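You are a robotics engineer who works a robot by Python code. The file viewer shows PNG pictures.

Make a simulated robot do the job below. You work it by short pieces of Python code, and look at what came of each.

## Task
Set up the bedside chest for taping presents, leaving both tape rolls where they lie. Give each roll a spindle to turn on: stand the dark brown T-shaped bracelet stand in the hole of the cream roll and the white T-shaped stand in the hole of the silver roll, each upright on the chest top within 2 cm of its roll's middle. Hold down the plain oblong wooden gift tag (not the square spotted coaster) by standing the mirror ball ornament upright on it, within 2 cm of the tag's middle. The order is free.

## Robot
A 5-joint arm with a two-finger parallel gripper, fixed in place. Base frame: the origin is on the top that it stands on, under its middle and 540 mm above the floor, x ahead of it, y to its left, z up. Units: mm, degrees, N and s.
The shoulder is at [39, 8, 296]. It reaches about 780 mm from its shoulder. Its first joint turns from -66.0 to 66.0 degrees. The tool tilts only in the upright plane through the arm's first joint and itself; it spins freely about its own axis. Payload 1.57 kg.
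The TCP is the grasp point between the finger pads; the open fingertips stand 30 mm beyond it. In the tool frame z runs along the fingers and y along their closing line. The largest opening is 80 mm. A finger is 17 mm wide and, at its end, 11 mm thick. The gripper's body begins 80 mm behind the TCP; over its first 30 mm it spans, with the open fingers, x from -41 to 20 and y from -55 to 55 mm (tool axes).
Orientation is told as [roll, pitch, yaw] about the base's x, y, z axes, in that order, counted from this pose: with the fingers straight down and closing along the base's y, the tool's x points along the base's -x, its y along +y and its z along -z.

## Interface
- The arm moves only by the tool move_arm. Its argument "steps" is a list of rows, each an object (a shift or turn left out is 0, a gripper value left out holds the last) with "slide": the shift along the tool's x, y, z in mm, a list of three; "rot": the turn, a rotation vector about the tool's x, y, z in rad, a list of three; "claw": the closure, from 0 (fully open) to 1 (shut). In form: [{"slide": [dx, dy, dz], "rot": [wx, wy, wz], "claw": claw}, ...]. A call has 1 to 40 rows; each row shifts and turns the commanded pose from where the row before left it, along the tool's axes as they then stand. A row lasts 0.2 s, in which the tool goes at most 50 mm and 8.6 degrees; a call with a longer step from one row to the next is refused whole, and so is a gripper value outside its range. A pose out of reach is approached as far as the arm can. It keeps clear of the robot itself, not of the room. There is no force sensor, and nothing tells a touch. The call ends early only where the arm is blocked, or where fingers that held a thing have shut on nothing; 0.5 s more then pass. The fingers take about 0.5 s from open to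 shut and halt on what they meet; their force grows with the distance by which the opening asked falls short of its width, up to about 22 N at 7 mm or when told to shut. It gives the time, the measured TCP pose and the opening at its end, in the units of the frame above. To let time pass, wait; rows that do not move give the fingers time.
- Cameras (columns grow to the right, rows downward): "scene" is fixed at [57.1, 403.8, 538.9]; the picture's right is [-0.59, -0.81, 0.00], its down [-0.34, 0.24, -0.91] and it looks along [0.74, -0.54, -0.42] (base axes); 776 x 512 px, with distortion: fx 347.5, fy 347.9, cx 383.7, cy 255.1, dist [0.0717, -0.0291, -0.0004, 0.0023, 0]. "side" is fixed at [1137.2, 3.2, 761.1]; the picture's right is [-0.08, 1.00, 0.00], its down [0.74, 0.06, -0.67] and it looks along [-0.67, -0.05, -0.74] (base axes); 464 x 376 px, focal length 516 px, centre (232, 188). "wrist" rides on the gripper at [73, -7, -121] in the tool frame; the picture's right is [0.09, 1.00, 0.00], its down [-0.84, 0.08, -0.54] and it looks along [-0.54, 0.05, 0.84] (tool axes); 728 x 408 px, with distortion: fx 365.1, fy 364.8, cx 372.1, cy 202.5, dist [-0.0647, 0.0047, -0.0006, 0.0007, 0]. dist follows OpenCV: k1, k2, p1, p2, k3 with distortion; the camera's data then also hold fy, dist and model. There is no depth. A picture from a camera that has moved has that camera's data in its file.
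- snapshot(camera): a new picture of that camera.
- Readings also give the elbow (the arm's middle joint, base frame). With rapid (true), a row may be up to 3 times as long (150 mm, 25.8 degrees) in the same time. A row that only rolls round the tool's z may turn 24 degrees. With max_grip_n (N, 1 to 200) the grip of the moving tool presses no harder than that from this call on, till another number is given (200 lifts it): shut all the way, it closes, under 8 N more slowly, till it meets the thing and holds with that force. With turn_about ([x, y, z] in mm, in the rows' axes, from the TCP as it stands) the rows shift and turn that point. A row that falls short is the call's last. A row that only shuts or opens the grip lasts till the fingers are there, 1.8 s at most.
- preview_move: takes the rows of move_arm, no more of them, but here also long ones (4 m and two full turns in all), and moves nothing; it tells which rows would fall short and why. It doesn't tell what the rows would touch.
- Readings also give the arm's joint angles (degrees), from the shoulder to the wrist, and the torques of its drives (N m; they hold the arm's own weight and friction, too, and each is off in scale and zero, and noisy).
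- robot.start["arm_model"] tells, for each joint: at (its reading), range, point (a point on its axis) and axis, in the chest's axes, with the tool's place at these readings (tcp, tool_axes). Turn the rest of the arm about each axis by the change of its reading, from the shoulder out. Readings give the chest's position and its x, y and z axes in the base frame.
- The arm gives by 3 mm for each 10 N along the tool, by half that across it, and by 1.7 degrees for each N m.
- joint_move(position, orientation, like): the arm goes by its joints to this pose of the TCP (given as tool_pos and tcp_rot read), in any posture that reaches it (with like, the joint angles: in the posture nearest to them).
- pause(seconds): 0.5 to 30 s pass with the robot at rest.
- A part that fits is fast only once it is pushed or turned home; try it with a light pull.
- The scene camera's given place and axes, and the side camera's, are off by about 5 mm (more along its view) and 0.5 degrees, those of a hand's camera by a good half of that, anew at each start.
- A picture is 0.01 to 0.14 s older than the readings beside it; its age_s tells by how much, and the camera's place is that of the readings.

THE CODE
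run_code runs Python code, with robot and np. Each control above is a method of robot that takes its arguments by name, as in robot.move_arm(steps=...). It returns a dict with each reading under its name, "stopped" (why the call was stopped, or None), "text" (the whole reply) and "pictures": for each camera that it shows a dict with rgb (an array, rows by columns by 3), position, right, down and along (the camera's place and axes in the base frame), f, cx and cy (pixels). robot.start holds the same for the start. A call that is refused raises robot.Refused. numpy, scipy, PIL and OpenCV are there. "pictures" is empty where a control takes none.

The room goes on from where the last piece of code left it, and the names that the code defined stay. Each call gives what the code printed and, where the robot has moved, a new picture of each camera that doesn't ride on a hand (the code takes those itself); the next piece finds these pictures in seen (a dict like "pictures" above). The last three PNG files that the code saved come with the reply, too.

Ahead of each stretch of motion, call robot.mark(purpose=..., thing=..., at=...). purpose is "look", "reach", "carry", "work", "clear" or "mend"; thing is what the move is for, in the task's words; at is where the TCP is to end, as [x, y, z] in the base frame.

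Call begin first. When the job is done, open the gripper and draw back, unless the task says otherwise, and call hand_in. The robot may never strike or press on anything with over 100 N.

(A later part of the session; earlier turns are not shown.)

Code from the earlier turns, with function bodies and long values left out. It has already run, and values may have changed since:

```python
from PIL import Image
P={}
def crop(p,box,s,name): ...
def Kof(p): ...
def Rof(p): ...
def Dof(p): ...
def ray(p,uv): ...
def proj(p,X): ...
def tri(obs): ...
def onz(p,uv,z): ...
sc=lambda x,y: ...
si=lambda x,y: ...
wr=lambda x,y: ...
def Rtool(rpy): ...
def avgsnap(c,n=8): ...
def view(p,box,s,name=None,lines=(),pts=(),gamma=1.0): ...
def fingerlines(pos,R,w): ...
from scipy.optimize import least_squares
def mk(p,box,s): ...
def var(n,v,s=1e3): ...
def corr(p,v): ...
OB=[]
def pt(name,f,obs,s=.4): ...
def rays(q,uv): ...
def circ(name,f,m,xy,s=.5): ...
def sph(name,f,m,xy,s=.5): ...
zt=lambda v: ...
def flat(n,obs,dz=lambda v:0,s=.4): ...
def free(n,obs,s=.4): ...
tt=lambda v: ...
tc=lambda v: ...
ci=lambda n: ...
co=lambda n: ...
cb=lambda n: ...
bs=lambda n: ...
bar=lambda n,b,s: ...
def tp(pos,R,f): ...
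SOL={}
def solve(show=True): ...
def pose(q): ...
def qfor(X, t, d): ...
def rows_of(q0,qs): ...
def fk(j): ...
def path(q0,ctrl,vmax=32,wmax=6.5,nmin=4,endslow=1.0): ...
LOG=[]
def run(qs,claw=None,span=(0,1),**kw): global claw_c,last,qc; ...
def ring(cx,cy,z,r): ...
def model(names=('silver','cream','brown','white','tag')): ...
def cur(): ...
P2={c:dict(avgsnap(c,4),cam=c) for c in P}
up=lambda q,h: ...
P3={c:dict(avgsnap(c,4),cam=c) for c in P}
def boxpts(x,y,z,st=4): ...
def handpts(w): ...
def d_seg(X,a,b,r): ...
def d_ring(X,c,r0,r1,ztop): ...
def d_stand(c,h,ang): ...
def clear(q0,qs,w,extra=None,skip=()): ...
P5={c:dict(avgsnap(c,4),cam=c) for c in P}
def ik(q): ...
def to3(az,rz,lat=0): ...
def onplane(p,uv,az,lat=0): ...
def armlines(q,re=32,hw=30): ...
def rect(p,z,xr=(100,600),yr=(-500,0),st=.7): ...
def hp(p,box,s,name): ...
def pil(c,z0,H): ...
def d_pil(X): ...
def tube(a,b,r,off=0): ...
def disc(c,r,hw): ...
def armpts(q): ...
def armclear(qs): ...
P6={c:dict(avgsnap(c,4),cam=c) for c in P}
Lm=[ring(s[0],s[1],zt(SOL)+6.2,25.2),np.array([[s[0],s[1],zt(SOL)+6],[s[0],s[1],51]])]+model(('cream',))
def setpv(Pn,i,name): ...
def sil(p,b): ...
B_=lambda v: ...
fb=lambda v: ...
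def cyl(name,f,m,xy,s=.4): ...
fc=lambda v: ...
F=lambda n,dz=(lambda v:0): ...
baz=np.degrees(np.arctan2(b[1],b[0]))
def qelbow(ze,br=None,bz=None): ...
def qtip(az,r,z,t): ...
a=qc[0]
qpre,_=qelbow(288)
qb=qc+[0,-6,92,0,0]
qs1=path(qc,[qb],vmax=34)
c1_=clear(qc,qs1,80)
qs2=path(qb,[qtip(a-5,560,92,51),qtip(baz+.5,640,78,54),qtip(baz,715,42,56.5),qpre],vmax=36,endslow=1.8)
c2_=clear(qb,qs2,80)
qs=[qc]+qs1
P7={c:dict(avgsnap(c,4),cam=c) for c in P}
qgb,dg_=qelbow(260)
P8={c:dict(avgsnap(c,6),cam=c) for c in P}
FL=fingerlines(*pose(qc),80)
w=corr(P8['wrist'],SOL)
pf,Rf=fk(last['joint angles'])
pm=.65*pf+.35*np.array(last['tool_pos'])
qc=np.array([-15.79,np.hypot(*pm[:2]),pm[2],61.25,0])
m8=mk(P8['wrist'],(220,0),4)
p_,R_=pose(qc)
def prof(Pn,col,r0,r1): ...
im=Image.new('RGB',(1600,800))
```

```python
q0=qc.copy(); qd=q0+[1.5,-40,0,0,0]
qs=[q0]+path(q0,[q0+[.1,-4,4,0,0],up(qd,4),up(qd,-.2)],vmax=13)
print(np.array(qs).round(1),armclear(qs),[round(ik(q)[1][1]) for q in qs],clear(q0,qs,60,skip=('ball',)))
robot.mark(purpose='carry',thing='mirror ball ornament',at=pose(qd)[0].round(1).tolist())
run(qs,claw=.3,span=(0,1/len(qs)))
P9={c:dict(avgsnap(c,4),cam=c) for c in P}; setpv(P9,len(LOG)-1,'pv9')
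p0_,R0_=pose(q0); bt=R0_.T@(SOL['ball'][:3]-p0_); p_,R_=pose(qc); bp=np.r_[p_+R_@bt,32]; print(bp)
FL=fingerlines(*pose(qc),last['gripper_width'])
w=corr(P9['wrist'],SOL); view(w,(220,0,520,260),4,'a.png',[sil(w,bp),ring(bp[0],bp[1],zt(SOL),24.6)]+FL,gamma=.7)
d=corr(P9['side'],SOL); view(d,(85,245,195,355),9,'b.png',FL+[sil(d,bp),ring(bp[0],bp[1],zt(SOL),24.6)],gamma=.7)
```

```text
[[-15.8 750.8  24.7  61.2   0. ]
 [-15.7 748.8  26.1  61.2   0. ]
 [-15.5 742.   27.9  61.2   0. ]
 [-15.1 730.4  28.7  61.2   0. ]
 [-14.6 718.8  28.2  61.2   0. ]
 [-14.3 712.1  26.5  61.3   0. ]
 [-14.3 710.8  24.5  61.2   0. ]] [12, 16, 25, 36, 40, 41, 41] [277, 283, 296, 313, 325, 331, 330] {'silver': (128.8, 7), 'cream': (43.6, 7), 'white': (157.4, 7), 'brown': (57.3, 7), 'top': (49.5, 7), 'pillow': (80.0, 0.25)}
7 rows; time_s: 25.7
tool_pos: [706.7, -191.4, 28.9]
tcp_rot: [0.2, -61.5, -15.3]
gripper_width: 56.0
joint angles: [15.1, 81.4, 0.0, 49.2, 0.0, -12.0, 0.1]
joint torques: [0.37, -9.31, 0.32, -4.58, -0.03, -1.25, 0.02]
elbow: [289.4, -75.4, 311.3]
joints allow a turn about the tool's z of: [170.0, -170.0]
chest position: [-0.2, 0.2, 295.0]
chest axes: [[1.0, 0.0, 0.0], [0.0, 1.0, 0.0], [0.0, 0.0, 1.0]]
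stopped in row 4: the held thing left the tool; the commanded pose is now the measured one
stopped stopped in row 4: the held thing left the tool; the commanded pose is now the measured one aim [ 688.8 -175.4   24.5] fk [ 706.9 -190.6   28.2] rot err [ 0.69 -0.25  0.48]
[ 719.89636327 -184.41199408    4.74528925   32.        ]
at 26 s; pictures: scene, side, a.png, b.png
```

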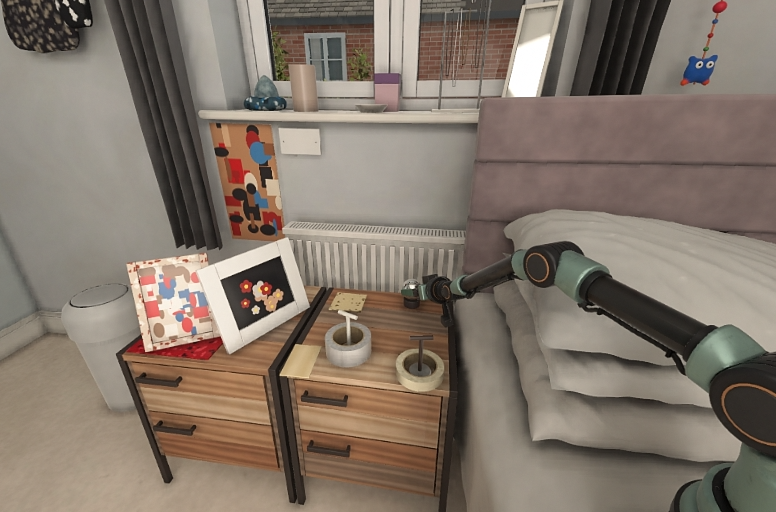

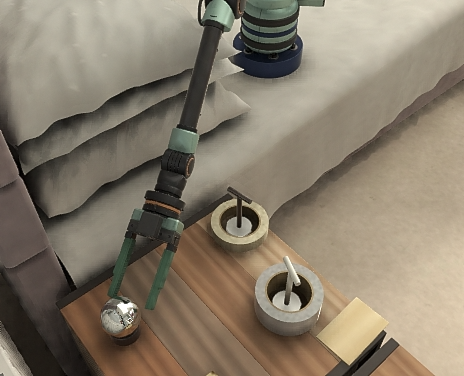

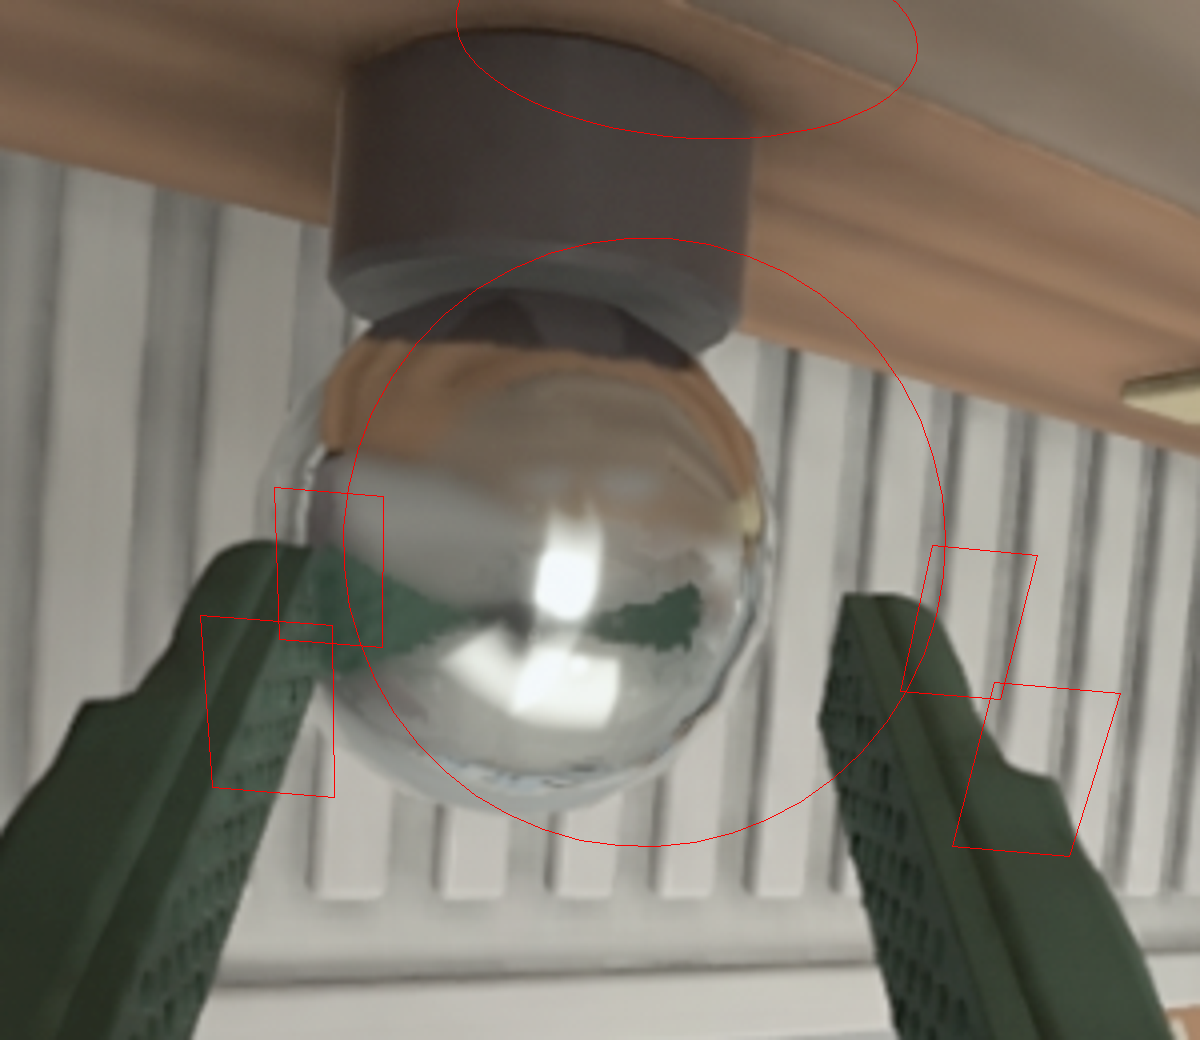

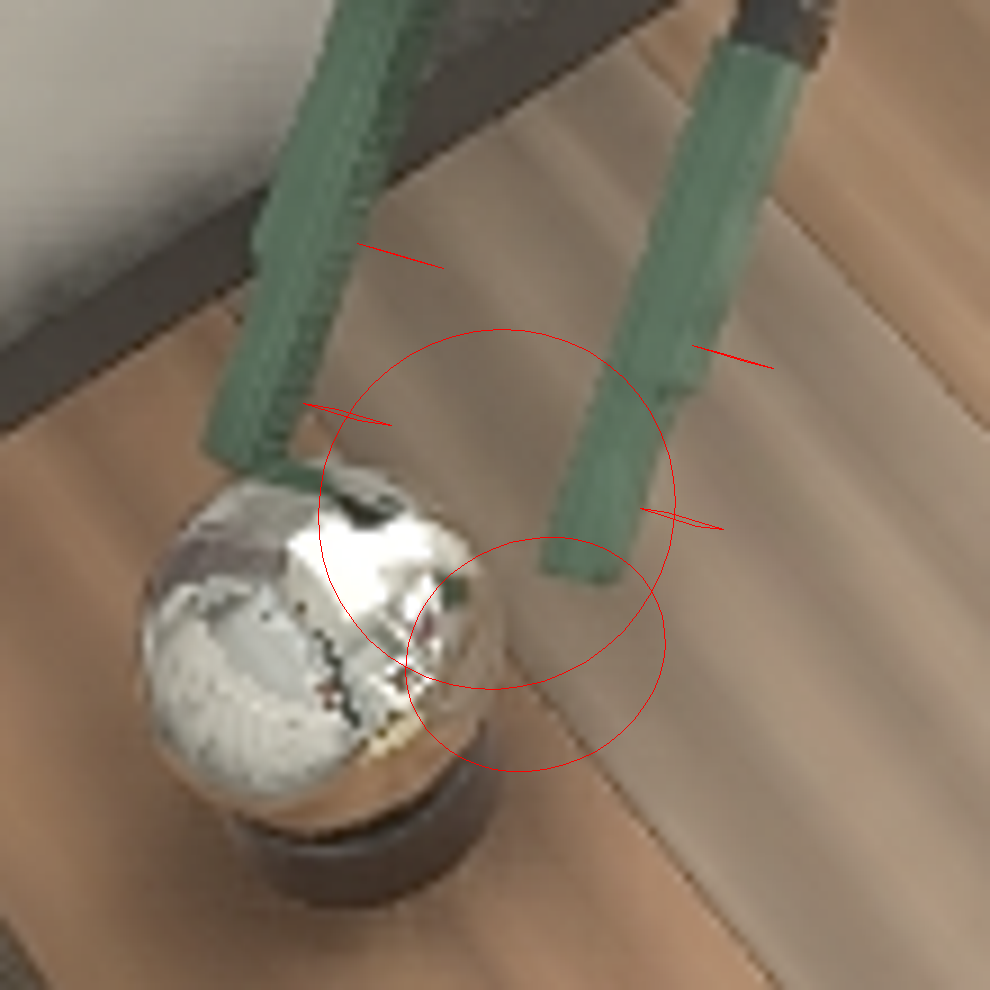

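```python
def resync():
    global qc
    j=last['joint angles']; pf,Rf=fk(j); pm=.65*pf+.35*np.array(last['tool_pos'])
    qc=np.array([np.degrees(np.arctan2(pm[1],pm[0])),np.hypot(*pm[:2]),pm[2],(180-j[1]-j[3]-j[5]-last['tcp_rot'][1])/2,0]); LOG[-1]=(qc,last)
resync(); setpv(P9,len(LOG)-1,'pv9'); print(qc)
def fitball(sp=(),cy=(),ft=(),x0=None):
    n0=len(OB); f3=lambda v:[*v['bx'][:3],SOL['ball'][3]]
    for m,xy in sp: sph('t',f3,m,xy,.7)
    for m,xy in cy: cyl('t',lambda v:[*v['bx'][3:5],SOL['foot'][0]],m,xy)
    for m,xy in ft: circ('t',lambda v:[*v['bx'][3:5],zt(v)+v['bx'][5],SOL['foot'][0]-.7],m,xy)
    obs=OB[n0:]; del OB[n0:]; Q=[corr(p,SOL) for _,p,_ in obs]
    x0=np.array(SOL['ball'][:3] if x0 is None else x0[:3]); x0=np.r_[x0,x0[:2],0]
    r=least_squares(lambda x:np.concatenate([g(q,dict(SOL,bx=x)) for q,(_,_,g) in zip(Q,obs)]+[(x-x0)/200]),x0)
    print('ball',r.x[:3].round(1),'foot',r.x[3:].round(1),'r,az',np.hypot(*r.x[:2]).round(1),np.degrees(np.arctan2(r.x[1],r.x[0])).round(2),'foot r,az',np.hypot(*r.x[3:5]).round(1),np.degrees(np.arctan2(r.x[4],r.x[3])).round(2),'res',r.fun[:-6].round(1)); return r.x
m9=mk(P9['wrist'],(220,0),4); d9=mk(P9['side'],(85,245),9); d8=mk(P8['side'],(75,270),9)
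x8=fitball([(m8,[(580,295),(420,340),(765,366),(294,575),(857,580),(580,862)]),(d8,[(203,460),(390,252),(570,420),(365,625)])],[(m8,[(386,180),(829,230)])],[(m8,[(590,11),(740,38)]),(d8,[(425,703)])])
x9=fitball([(m9,[(520,286),(370,330),(695,360),(255,540),(777,555),(515,812)]),(d9,[(137,655),(325,455),(504,620),(300,835)])],[(m9,[(338,170),(748,220)])],[(m9,[(530,27),(660,57)]),(d9,[(355,909)])])
im=Image.new('RGB',(1500,800)); im.paste(view(P8['side'],(85,280,160,360),10,gamma=.7),(0,0)); im.paste(view(P9['side'],(85,280,160,360),10,gamma=.7),(750,0)); im.save('a.png')
```

```text
[-15.11489432 732.14858148  28.44552239  61.45         0.        ]
ball [ 752.8 -214.1    4.9] foot [ 753.1 -214.1   -0. ] r,az 782.7 -15.87 foot r,az 782.9 -15.87 res [-0.4  0.2  0.4  0.2 -0.1  0.2 -0.4 -0.3  0.1  0.4  0.2  0.2  0.1 -0.1
 -0.2]
ball [ 748.8 -211.4    5.6] foot [ 749.3 -212.     0.7] r,az 778.0 -15.77 foot r,az 778.8 -15.8 res [ 0.   0.1 -0.3  0.5  0.1  0.2 -1.  -0.1  0.9  1.4  0.5  0.7 -1.   1.2
 -0.6]
at 26 s; pictures: a.png
```

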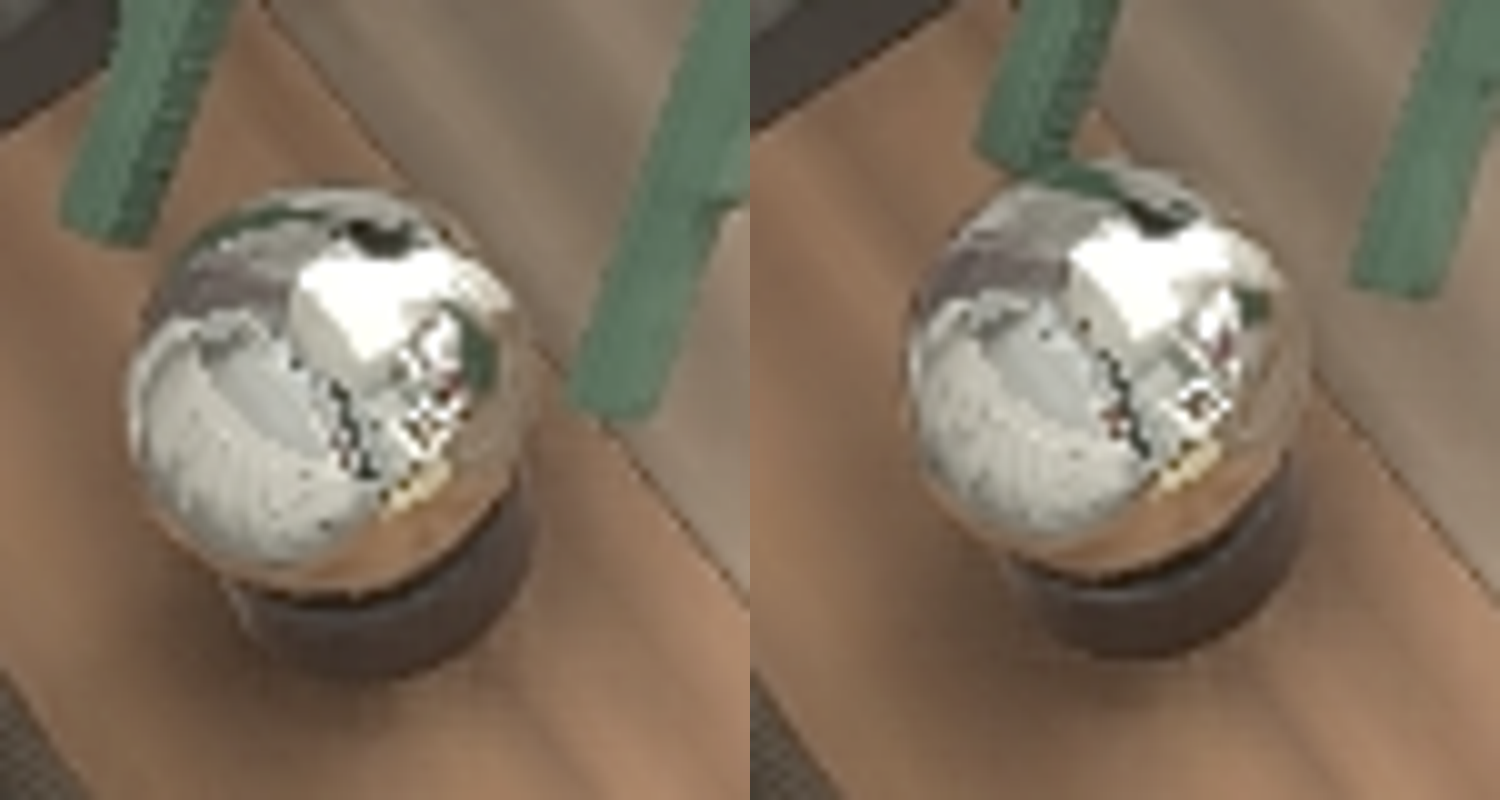

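```python
j=last['joint angles']; pf,_=fk(j); qc=np.array([-j[0],np.hypot(*pf[:2]),pf[2],180-j[1]-j[3]-j[5],0]); print(qc,ik(qc)[1])
qg2,d2=qelbow(279,778.3,5.2); qg2[0]=-15.66; print(qg2,d2)
qs=[qc]+[qc+(qg2-qc)*np.array([min(1,1.5*f),f,f,f,f]) for f in(.2,.55,.82,.95,1)]
print([round(ik(q)[1][1],1) for q in qs])
robot.mark(purpose='mend',thing='mirror ball ornament',at=pose(qg2)[0].round(1).tolist())
run(qs,claw=.08,span=(0,1/len(qs)))
P10={c:dict(avgsnap(c,4),cam=c) for c in P}; setpv(P10,len(LOG)-1,'pv10')
bp=np.r_[x9[:3],32]; FL=fingerlines(*pose(qc),last['gripper_width'])
w=corr(P10['wrist'],SOL); view(w,(220,0,520,260),4,'a.png',[sil(w,bp)]+FL,gamma=.7)
d=corr(P10['side'],SOL); view(d,(85,245,195,355),9,'b.png',FL+[sil(d,bp)],gamma=.7)
```

```text
[-15.1        732.14236106  28.20080367  61.4          0.        ] [298.26869667 309.9321908 ]
[-15.66       748.52007264  22.18359652  60.30373698   0.        ] 34.28245359035475
[np.float64(309.9), np.float64(304.7), np.float64(294.5), np.float64(285.6), np.float64(280.9), np.float64(279.0)]
6 rows; time_s: 27.2
tool_pos: [719.5, -200.4, 23.0]
tcp_rot: [-0.1, -60.3, -15.6]
gripper_width: 74.2
joint angles: [15.7, 88.0, 0.0, 36.4, 0.0, -4.7, 0.0]
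joint torques: [0.16, -10.45, 0.31, -4.64, -0.03, -1.23, 0.04]
elbow: [284.1, -81.5, 282.2]
joints allow a turn about the tool's z of: [170.0, -170.0]
chest position: [-0.2, 0.2, 295.0]
chest axes: [[1.0, 0.0, 0.0], [0.0, 1.0, 0.0], [0.0, 0.0, 1.0]]
stopped None aim [ 720.7 -202.    22.2] fk [ 720.1 -202.3   22.3] rot err [ 0.05  0.   -0.03]
at 27 s; pictures: scene, side, a.png, b.png
```

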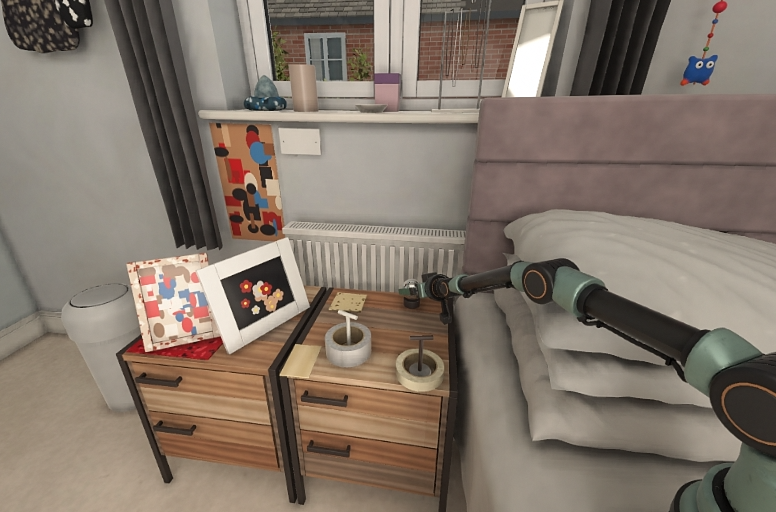

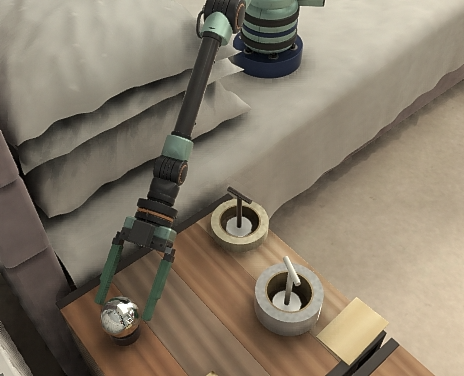

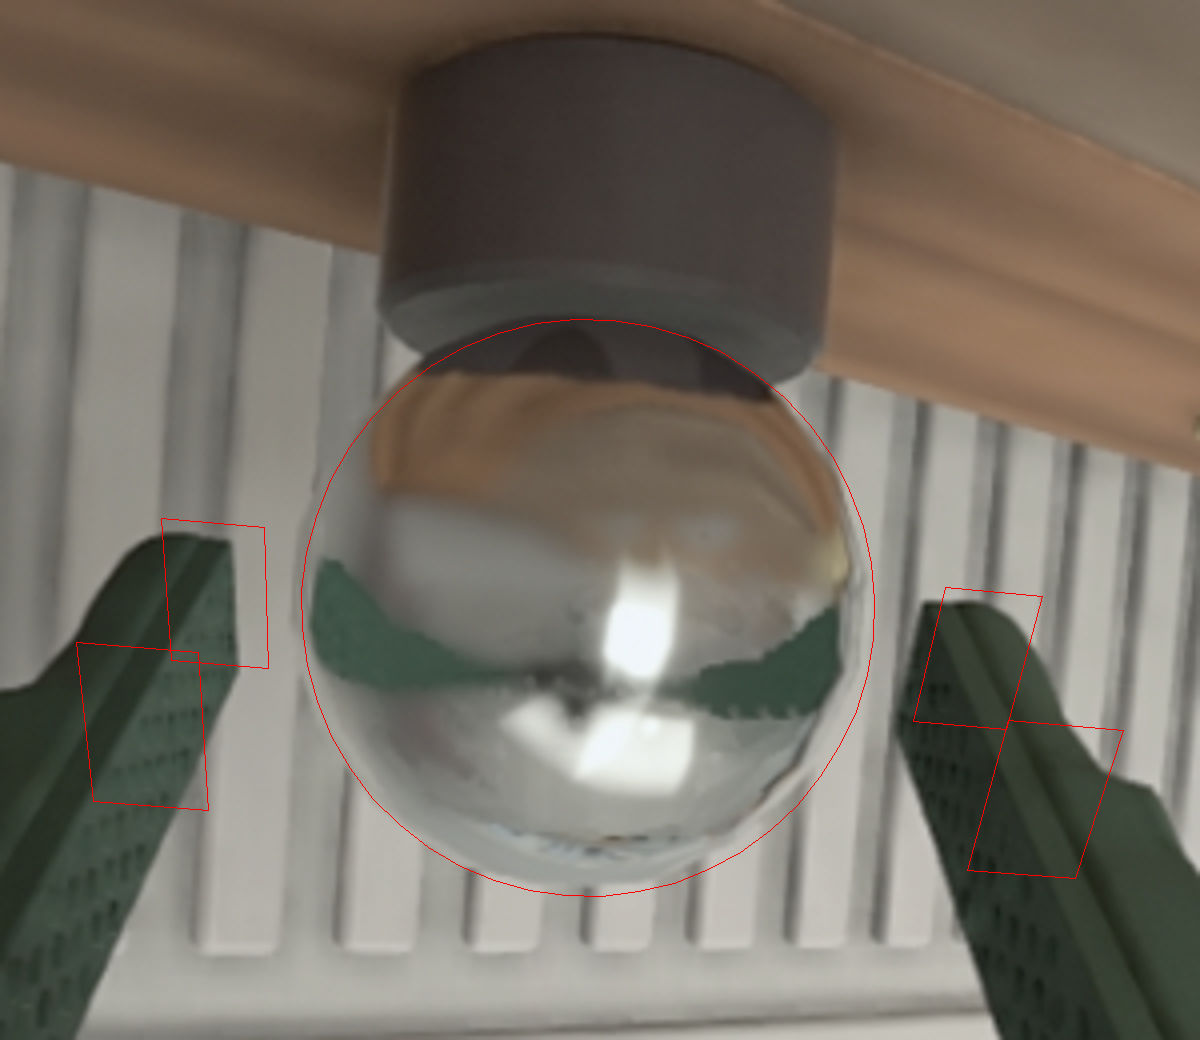

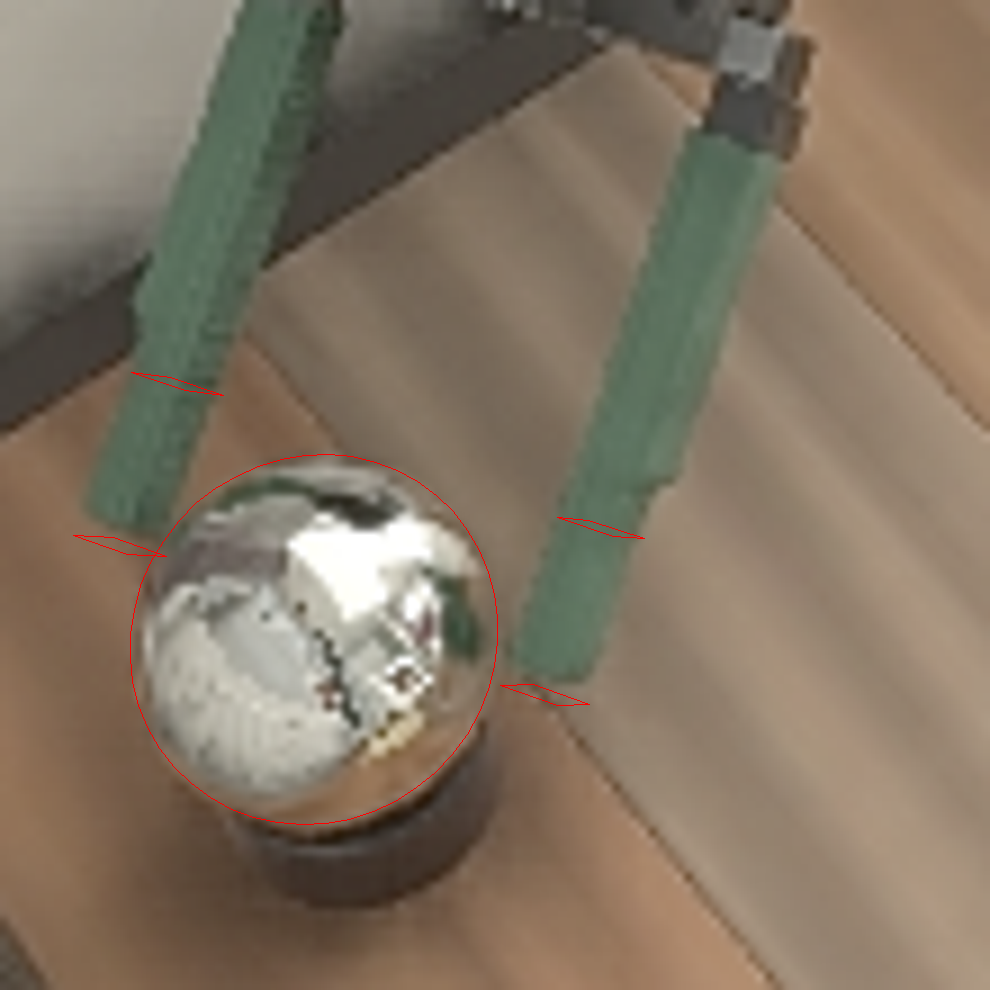

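```python
q0,d2=qelbow(276.3,778.3,5.0); q0[0]=-15.60
qd=q0+[1.2,-36,0,0,0]
mv=path(q0,[q0+[0,-5,3,0,0],up(qd,3),up(qd,-.2)],vmax=11)
qs=[q0,q0,q0]+mv
rows=rows_of(qc,qs); rows[0]['claw']=.14; rows[1]={'claw':.35}; rows[2]={}
robot.mark(purpose='mend',thing='mirror ball ornament',at=pose(qd)[0].round(1).tolist())
last=robot.move_arm(steps=rows); qc=np.array(qs[-1]); claw_c=.35; LOG.append((qc,last)); print(last['text'])
def resync():
    global qc
    j=last['joint angles']; pf,_=fk(j); qc=np.array([-j[0],np.hypot(*pf[:2]),pf[2],180-j[1]-j[3]-j[5],0]); LOG[-1]=(qc,last)
if last['stopped']: resync()
P11={c:dict(avgsnap(c,2),cam=c) for c in ('wrist','side')}; setpv(P11,len(LOG)-1,'pv11')
p0_,R0_=pose(q0); bt=R0_.T@(x9[:3]-p0_); p_,R_=pose(qc); bp=np.r_[p_+R_@bt,32]; print(qc,bp)
FL=fingerlines(*pose(qc),last['gripper_width'])
w=corr(P11['wrist'],SOL); view(w,(220,0,520,260),4,'a.png',[sil(w,bp),ring(bp[0],bp[1],zt(SOL),24.6)],gamma=.7)
d=corr(P11['side'],SOL); view(d,(85,245,195,355),9,'b.png',FL+[sil(d,bp),ring(bp[0],bp[1],zt(SOL),24.6)],gamma=.7)
```

```text
time_s: 29.9
tool_pos: [691.3, -176.8, 22.3]
tcp_rot: [-0.1, -60.9, -14.3]
gripper_width: 59.1
joint angles: [14.4, 78.0, 0.0, 57.5, 0.0, -16.3, 0.0]
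joint torques: [0.43, -9.72, 0.31, -4.2, -0.02, -1.15, 0.03]
elbow: [287.8, -75.4, 327.3]
joints allow a turn about the tool's z of: [170.0, -170.0]
chest position: [-0.2, 0.2, 295.0]
chest axes: [[1.0, 0.0, 0.0], [0.0, 1.0, 0.0], [0.0, 0.0, 1.0]]
[-14.4        713.38773814  21.13203506  60.53864871   0.        ] [ 718.15464449 -186.73335746    5.44069727   32.        ]
at 30 s; pictures: scene, side, a.png, b.png
```

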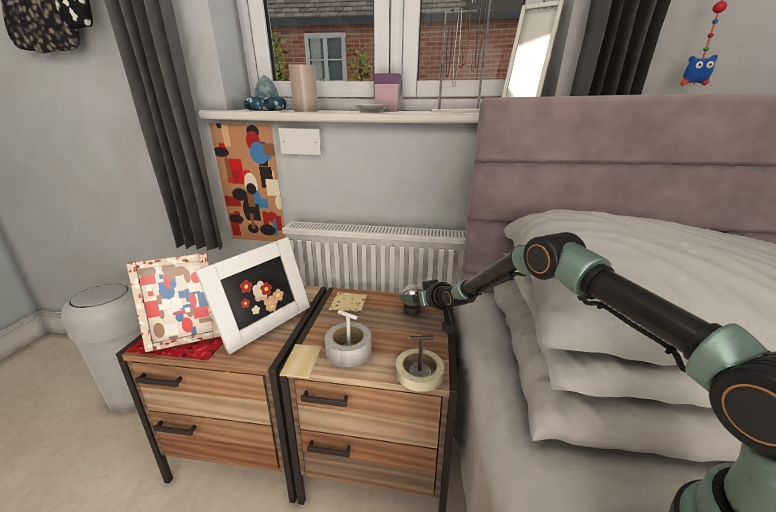

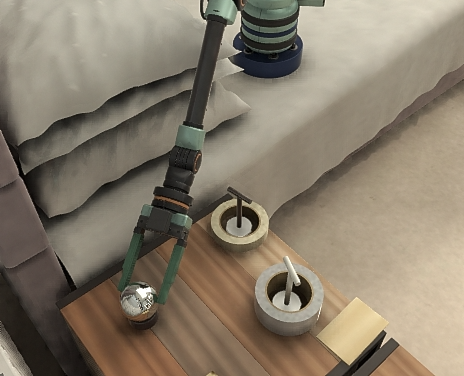

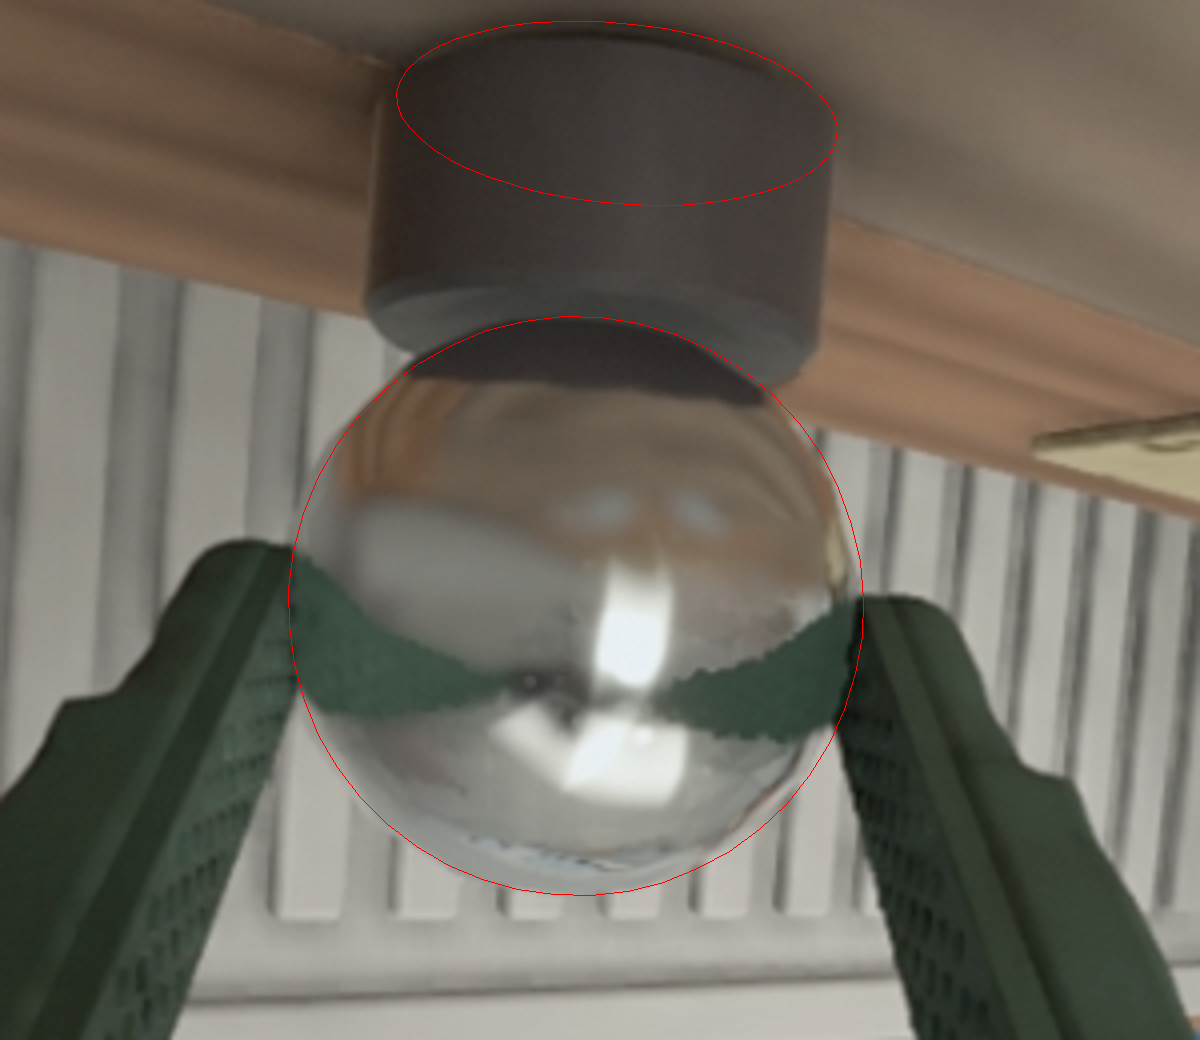

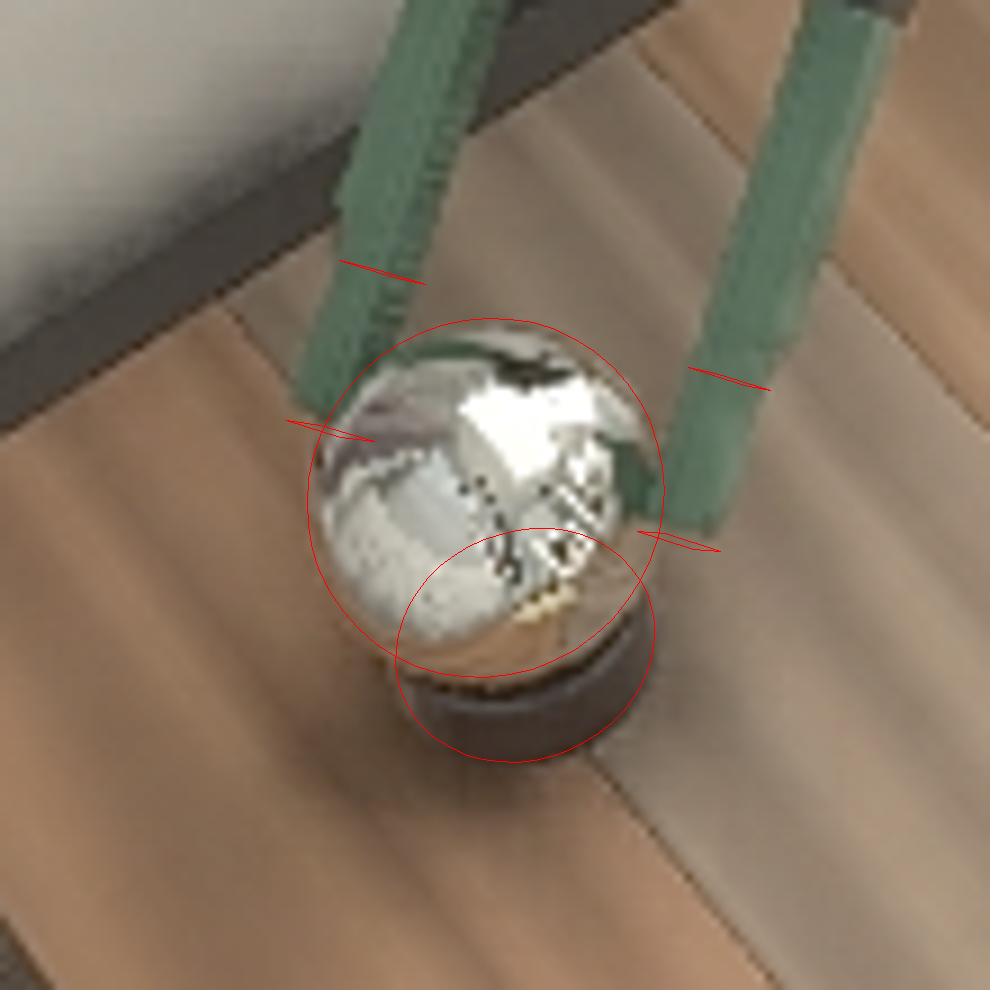

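```python
qg3=qfor([742.2*np.cos(np.radians(-14.42)),742.2*np.sin(np.radians(-14.42)),5.2],qc[3],15); print(qg3,ik(qg3)[1],armclear([qg3]))
assert ik(qg3)[1][1]>295
qs=[qc]+[qc+(qg3-qc)*f for f in(.3,.75,1)]+[qg3]*3
rows=rows_of(qc,qs); rows[0]={'claw':.06}; rows[4]={}; rows[5]={'claw':1.}; rows[6]={}
del rows[4]
robot.mark(purpose='reach',thing='mirror ball ornament',at=pose(qg3)[0].round(1).tolist())
last=robot.move_arm(steps=rows); qc=qg3.copy(); claw_c=1.; LOG.append((qc,last)); print(last['text'],fk(last['joint angles'])[0],pose(qc)[0])
if last['stopped']: resync()
P12={c:dict(avgsnap(c,4),cam=c) for c in P}; setpv(P12,len(LOG)-1,'pv12')
p_,R_=pose(qc); bp=np.r_[p_+R_@[0,-1,15],32]
FL=fingerlines(*pose(qc),last['gripper_width'])
w=corr(P12['wrist'],SOL); view(w,(220,0,520,280),4,'a.png',[sil(w,bp),ring(bp[0],bp[1],zt(SOL),24.6)],gamma=.7)
d=corr(P12['side'],SOL); view(d,(85,245,195,355),9,'b.png',FL+[sil(d,bp),ring(bp[0],bp[1],zt(SOL),24.6)],gamma=.7)
tagc=np.mean([SOL['tag'+k] for k in 'ABCD'],0); print(tagc)
view(P6['wrist'],(540,130,690,220),9,'c.png',gamma=.8)
```

```text
[-14.42       729.13968509  12.57754528  60.53864871   0.        ] [298.65893276 299.6093931 ] [29]
time_s: 32.3
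tool_pos: [705.9, -181.4, 13.8]
tcp_rot: [0.1, -60.4, -14.8]
gripper_width: 62.1
joint angles: [14.5, 83.5, 0.0, 47.6, 0.0, -11.5, 0.1]
joint torques: [0.31, -9.79, 0.3, -4.7, -0.02, -1.1, 0.02]
elbow: [289.7, -74.6, 300.8]
joints allow a turn about the tool's z of: [170.0, -170.0]
chest position: [-0.2, 0.2, 295.0]
chest axes: [[1.0, 0.0, 0.0], [0.0, 1.0, 0.0], [0.0, 0.0, 1.0]] [ 705.91630899 -182.47969874   13.31525196] [ 706.16908207 -181.57617658   12.57754528]
[715.8407491  170.00400479]
at 32 s; pictures: scene, side, a.png, b.png, c.png
```

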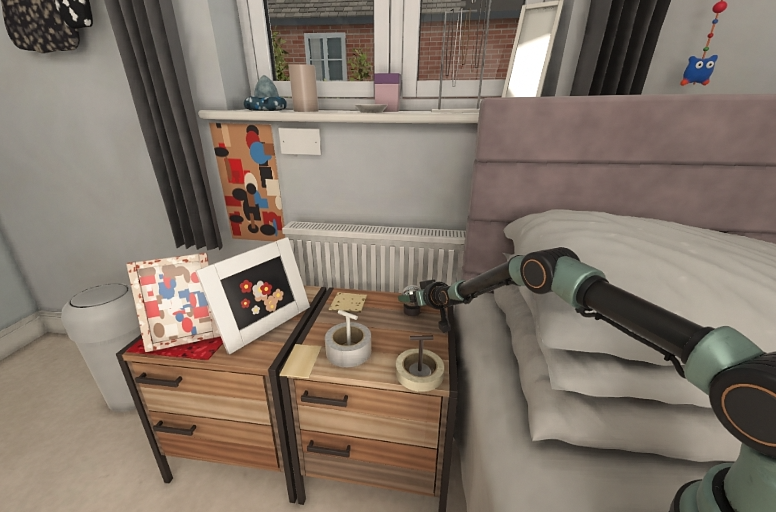

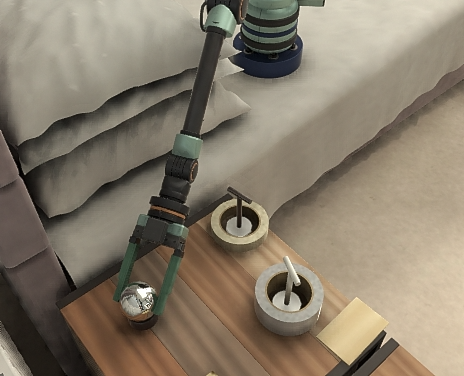

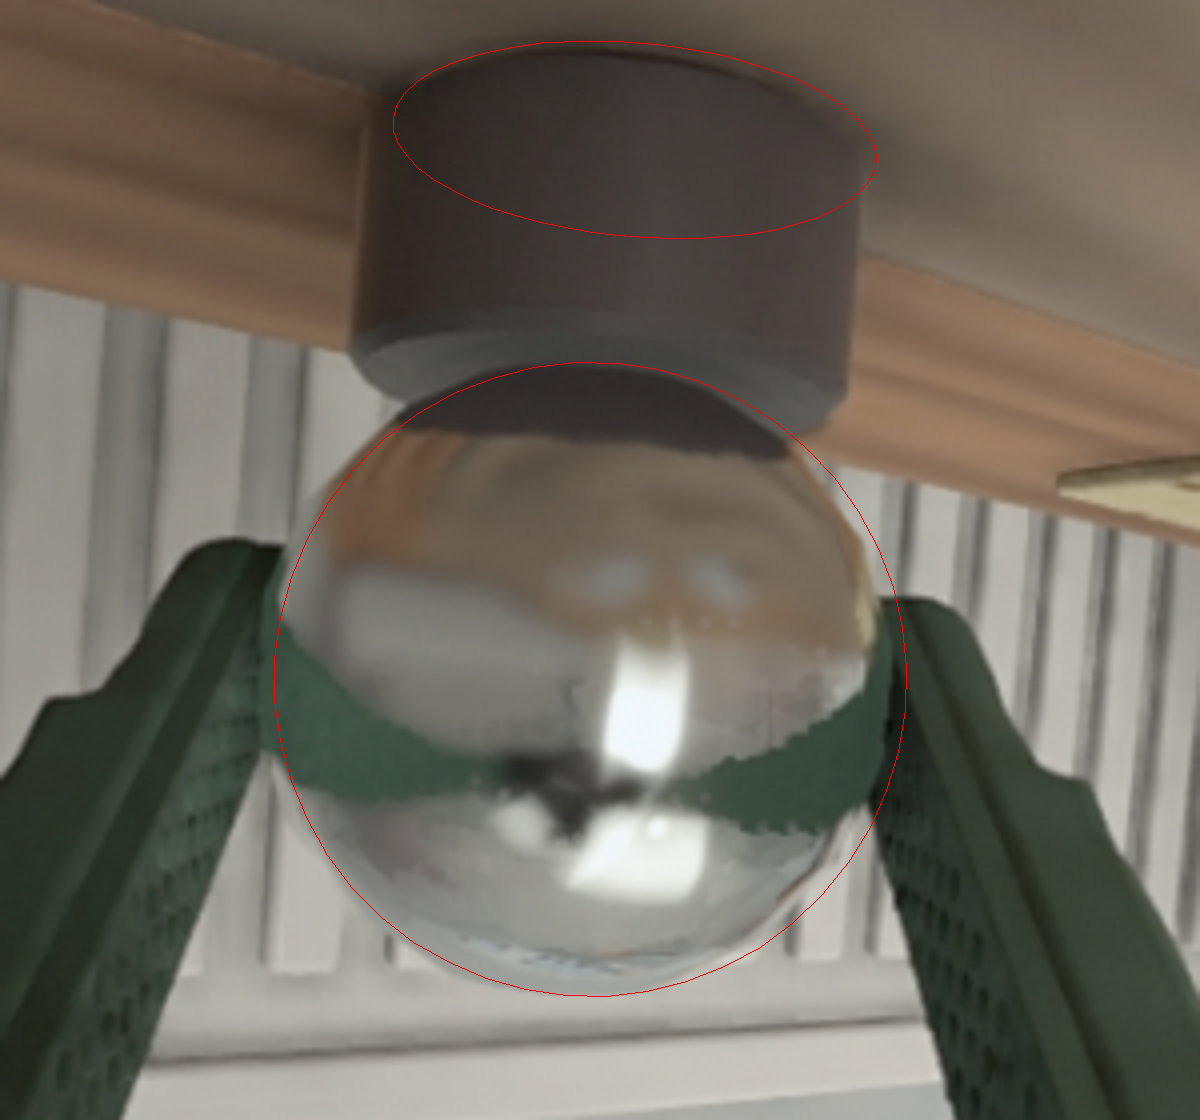

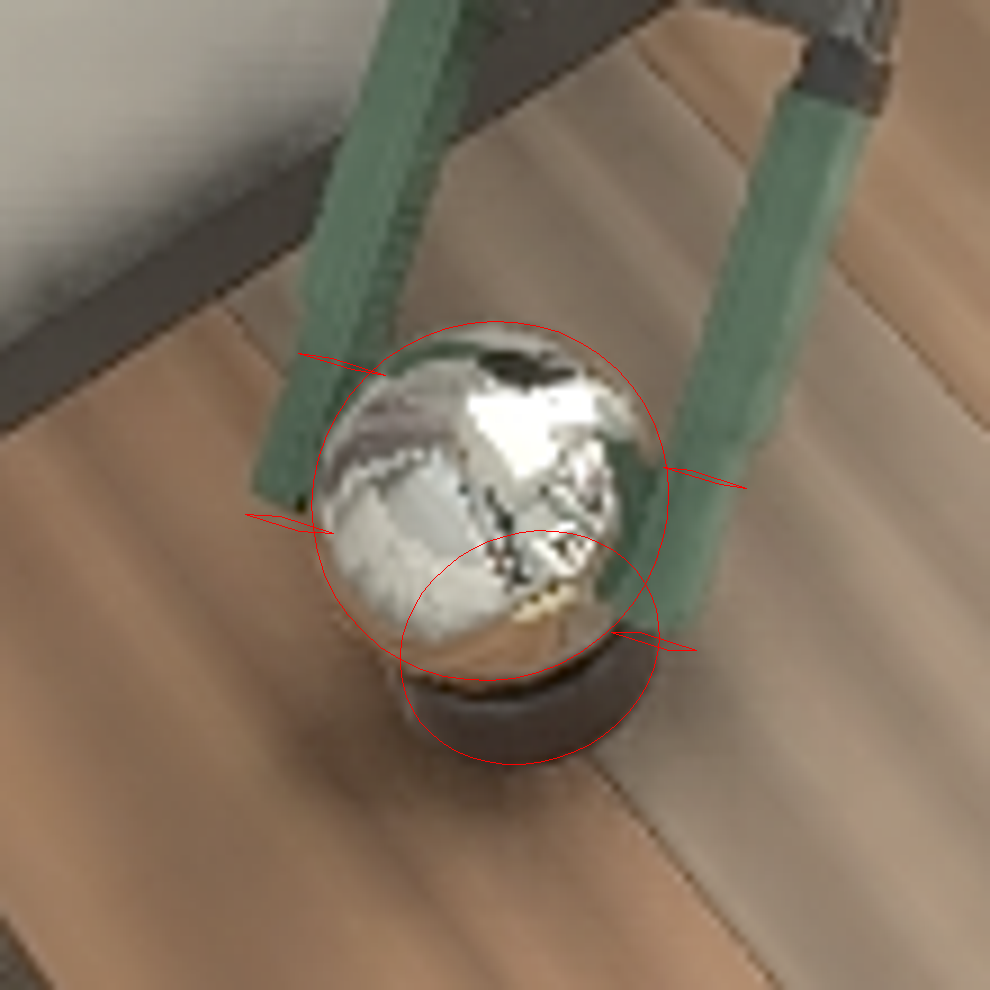

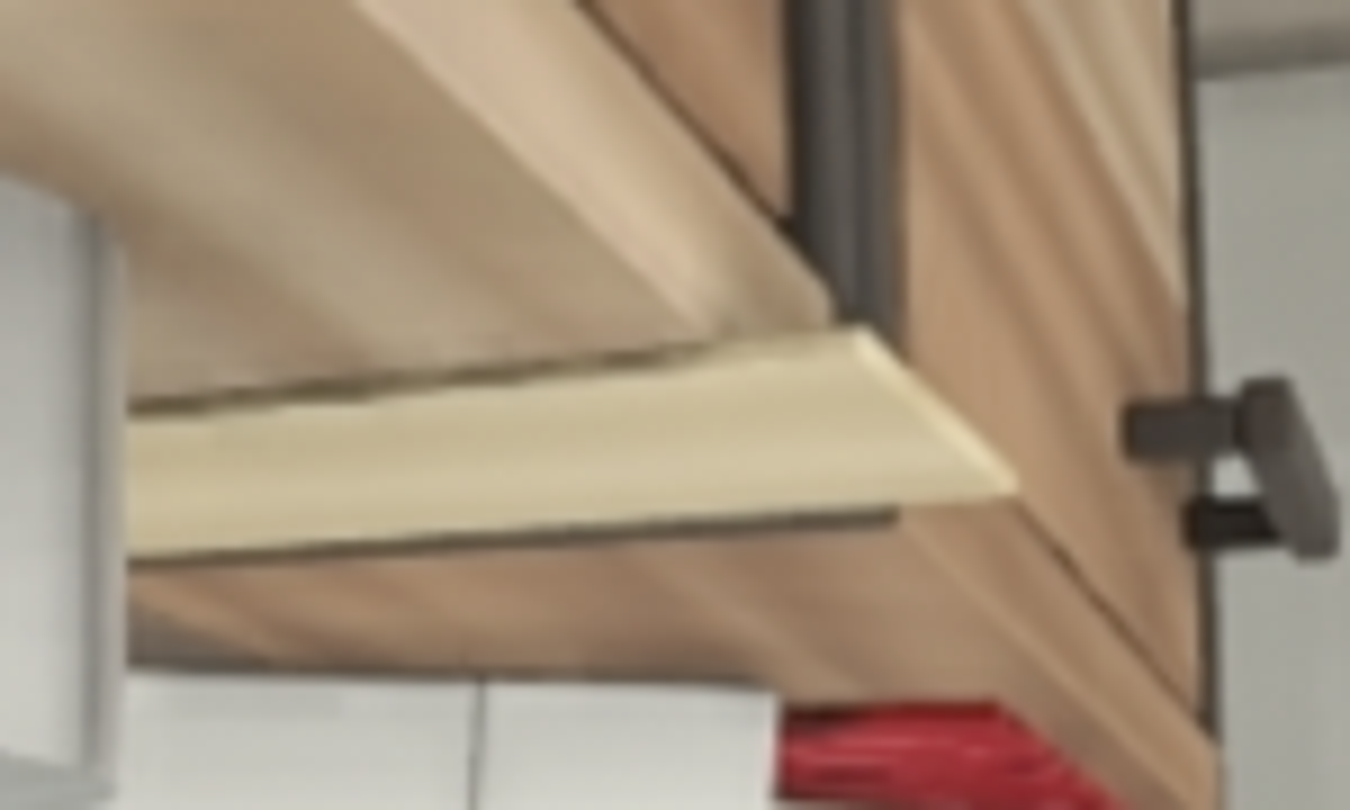

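```python
rng=np.random.default_rng(0); u=rng.normal(size=(600,3)); u/=np.linalg.norm(u,axis=1)[:,None]
held=(np.vstack([bp[:3]+32*u]+[ring(bp[0],bp[1],z,25.5) for z in(-49,-42,-35,-27)])-p_)@R_
qt=qfor([*tagc,5.2+2.7],qc[3],15); qt[0]+=.08
qs=path(qc,[qc+[1.5,0,108,0,0],qt+[0,8,112,0,0],up(qt,45),up(qt,14)],vmax=30,endslow=1.4)
cl=clear(qc,qs,62,held,skip=('ball','top')); print(np.array(qs).round(1),cl,armclear(qs),[round(ik(q)[1][1]) for q in qs]); print(clear(qs[-1],[qt],80,held,skip=('ball','top')))
assert min(v[0] for v in cl.values())>14
assert 'every row' in robot.preview_move(steps=rows_of(qc,qs+[qt]))['text']
robot.mark(purpose='carry',thing='mirror ball ornament',at=pose(qt)[0].round(1).tolist())
run(qs)
if last['stopped']: resync()
P13={c:dict(avgsnap(c,4),cam=c) for c in P}; setpv(P13,len(LOG)-1,'pv13')
p_,R_=pose(qc); bp=np.r_[p_+R_@[0,-1,15],32]; print(bp)
Lm=model(('tag',))+[ring(bp[0],bp[1],bp[2]-54.4,24.6)]
w=corr(P13['wrist'],SOL); view(w,(220,0,520,280),4,'a.png',[sil(w,bp)]+Lm,gamma=.7)
d=corr(P13['side'],SOL); view(d,(240,220,420,376),6,'b.png',[sil(d,bp)]+Lm,gamma=.7)
d=corr(P13['scene'],SOL); view(d,(260,295,400,395),9,'c.png',[sil(d,bp)]+Lm,gamma=.7)
```

```text
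[[-14.3 729.1  18.4  60.5   0. ]
 [-13.9 729.1  35.6  60.5   0. ]
 [-12.8 729.2  62.   60.5   0. ]
 [-11.2 729.3  83.6  60.5   0. ]
 [ -9.2 729.4  99.7  60.5   0. ]
 [ -7.1 729.5 110.7  60.5   0. ]
 [ -4.8 729.6 117.8  60.5   0. ]
 [ -2.5 729.8 122.   60.5   0. ]
 [ -0.1 729.9 123.8  60.5   0. ]
 [  2.2 730.  124.2  60.5   0. ]
 [  4.6 730.  123.9  60.5   0. ]
 [  6.9 730.  122.7  60.5   0. ]
 [  9.2 729.7 119.8  60.5   0. ]
 [ 11.5 729.  113.9  60.5   0. ]
 [ 13.4 727.1  97.4  60.5   0. ]
 [ 13.4 724.2  67.7  60.5   0. ]
 [ 13.4 723.   46.4  60.5   0. ]
 [ 13.4 722.7  33.5  60.5   0. ]
 [ 13.4 722.7  29.3  60.5   0. ]] {'silver': (24.3, 19), 'cream': (48.0, 0.25), 'white': (6.9, 11.5), 'brown': (52.3, 7.75), 'pillow': (80.0, 0.25)} [33, 46, 64, 80, 80, 80, 80, 80, 80, 80, 80, 80, 80, 80, 80, 80, 80, 80, 80] [305, 321, 343, 359, 370, 378, 382, 384, 385, 386, 385, 385, 383, 380, 371, 353, 337, 327, 323]
{'silver': (8.9, 1), 'cream': (87.8, 1), 'white': (34.8, 0.25), 'brown': (107.4, 1), 'pillow': (80.0, 0.25)}
Traceback (most recent call last):
  File "code29", line 7, in <module>
    assert min(v[0] for v in cl.values())>14
           ^^^^^^^^^^^^^^^^^^^^^^^^^^^^^^^^^
AssertionError
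at 32 s; pictures: none, as the robot has not moved
```

```python
qs=path(qc,[qc+[3,4,128,0,0],qt+[0,14,134,0,0],up(qt,50),up(qt,14)],vmax=33,endslow=1.4)
cl=clear(qc,qs,62,held,skip=('ball','top')); print(cl,armclear(qs))
assert min(v[0] for v in cl.values())>18
assert 'every row' in robot.preview_move(steps=rows_of(qc,qs+[qt]))['text']
robot.mark(purpose='carry',thing='mirror ball ornament',at=pose(qt)[0].round(1).tolist())
run(qs)
if last['stopped']: resync()
P13={c:dict(avgsnap(c,4),cam=c) for c in P}; setpv(P13,len(LOG)-1,'pv13')
p_,R_=pose(qc); bp=np.r_[p_+R_@[0,-1,15],32]; print(bp)
Lm=model(('tag',))+[ring(bp[0],bp[1],bp[2]-54.4,24.6)]
w=corr(P13['wrist'],SOL); view(w,(220,0,520,280),4,'a.png',[sil(w,bp)]+Lm,gamma=.7)
d=corr(P13['side'],SOL); view(d,(240,220,420,376),6,'b.png',[sil(d,bp)]+Lm,gamma=.7)
d=corr(P13['scene'],SOL); view(d,(260,295,400,395),9,'c.png',[sil(d,bp)]+Lm,gamma=.7)
```

```text
{'silver': (24.3, 19), 'cream': (47.9, 0.25), 'white': (23.2, 11.25), 'brown': (59.7, 0.25), 'pillow': (80.0, 0.25)} [33, 47, 66, 80, 80, 80, 80, 80, 80, 80, 80, 80, 80, 80, 80, 80, 80, 80, 80]
19 rows; time_s: 36.4
tool_pos: [703.1, 168.4, 30.3]
tcp_rot: [0.1, -60.6, 13.2]
gripper_width: 62.1
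joint angles: [-13.5, 78.7, 0.0, 54.1, 0.0, -13.5, 0.1]
joint torques: [0.2, -10.97, 0.34, -5.24, -0.03, -1.65, 0.04]
elbow: [288.6, 68.7, 323.4]
joints allow a turn about the tool's z of: [170.0, -170.0]
chest position: [-0.2, 0.2, 295.0]
chest axes: [[1.0, 0.0, 0.0], [0.0, 1.0, 0.0], [0.0, 0.0, 1.0]]
stopped None aim [702.9 168.   29.3] fk [702.8 168.8  28.8] rot err [ 0.11 -0.06  0.12]
[715.83510119 170.03072551  21.9         32.        ]
at 36 s; pictures: scene, side, a.png, b.png, c.png
```

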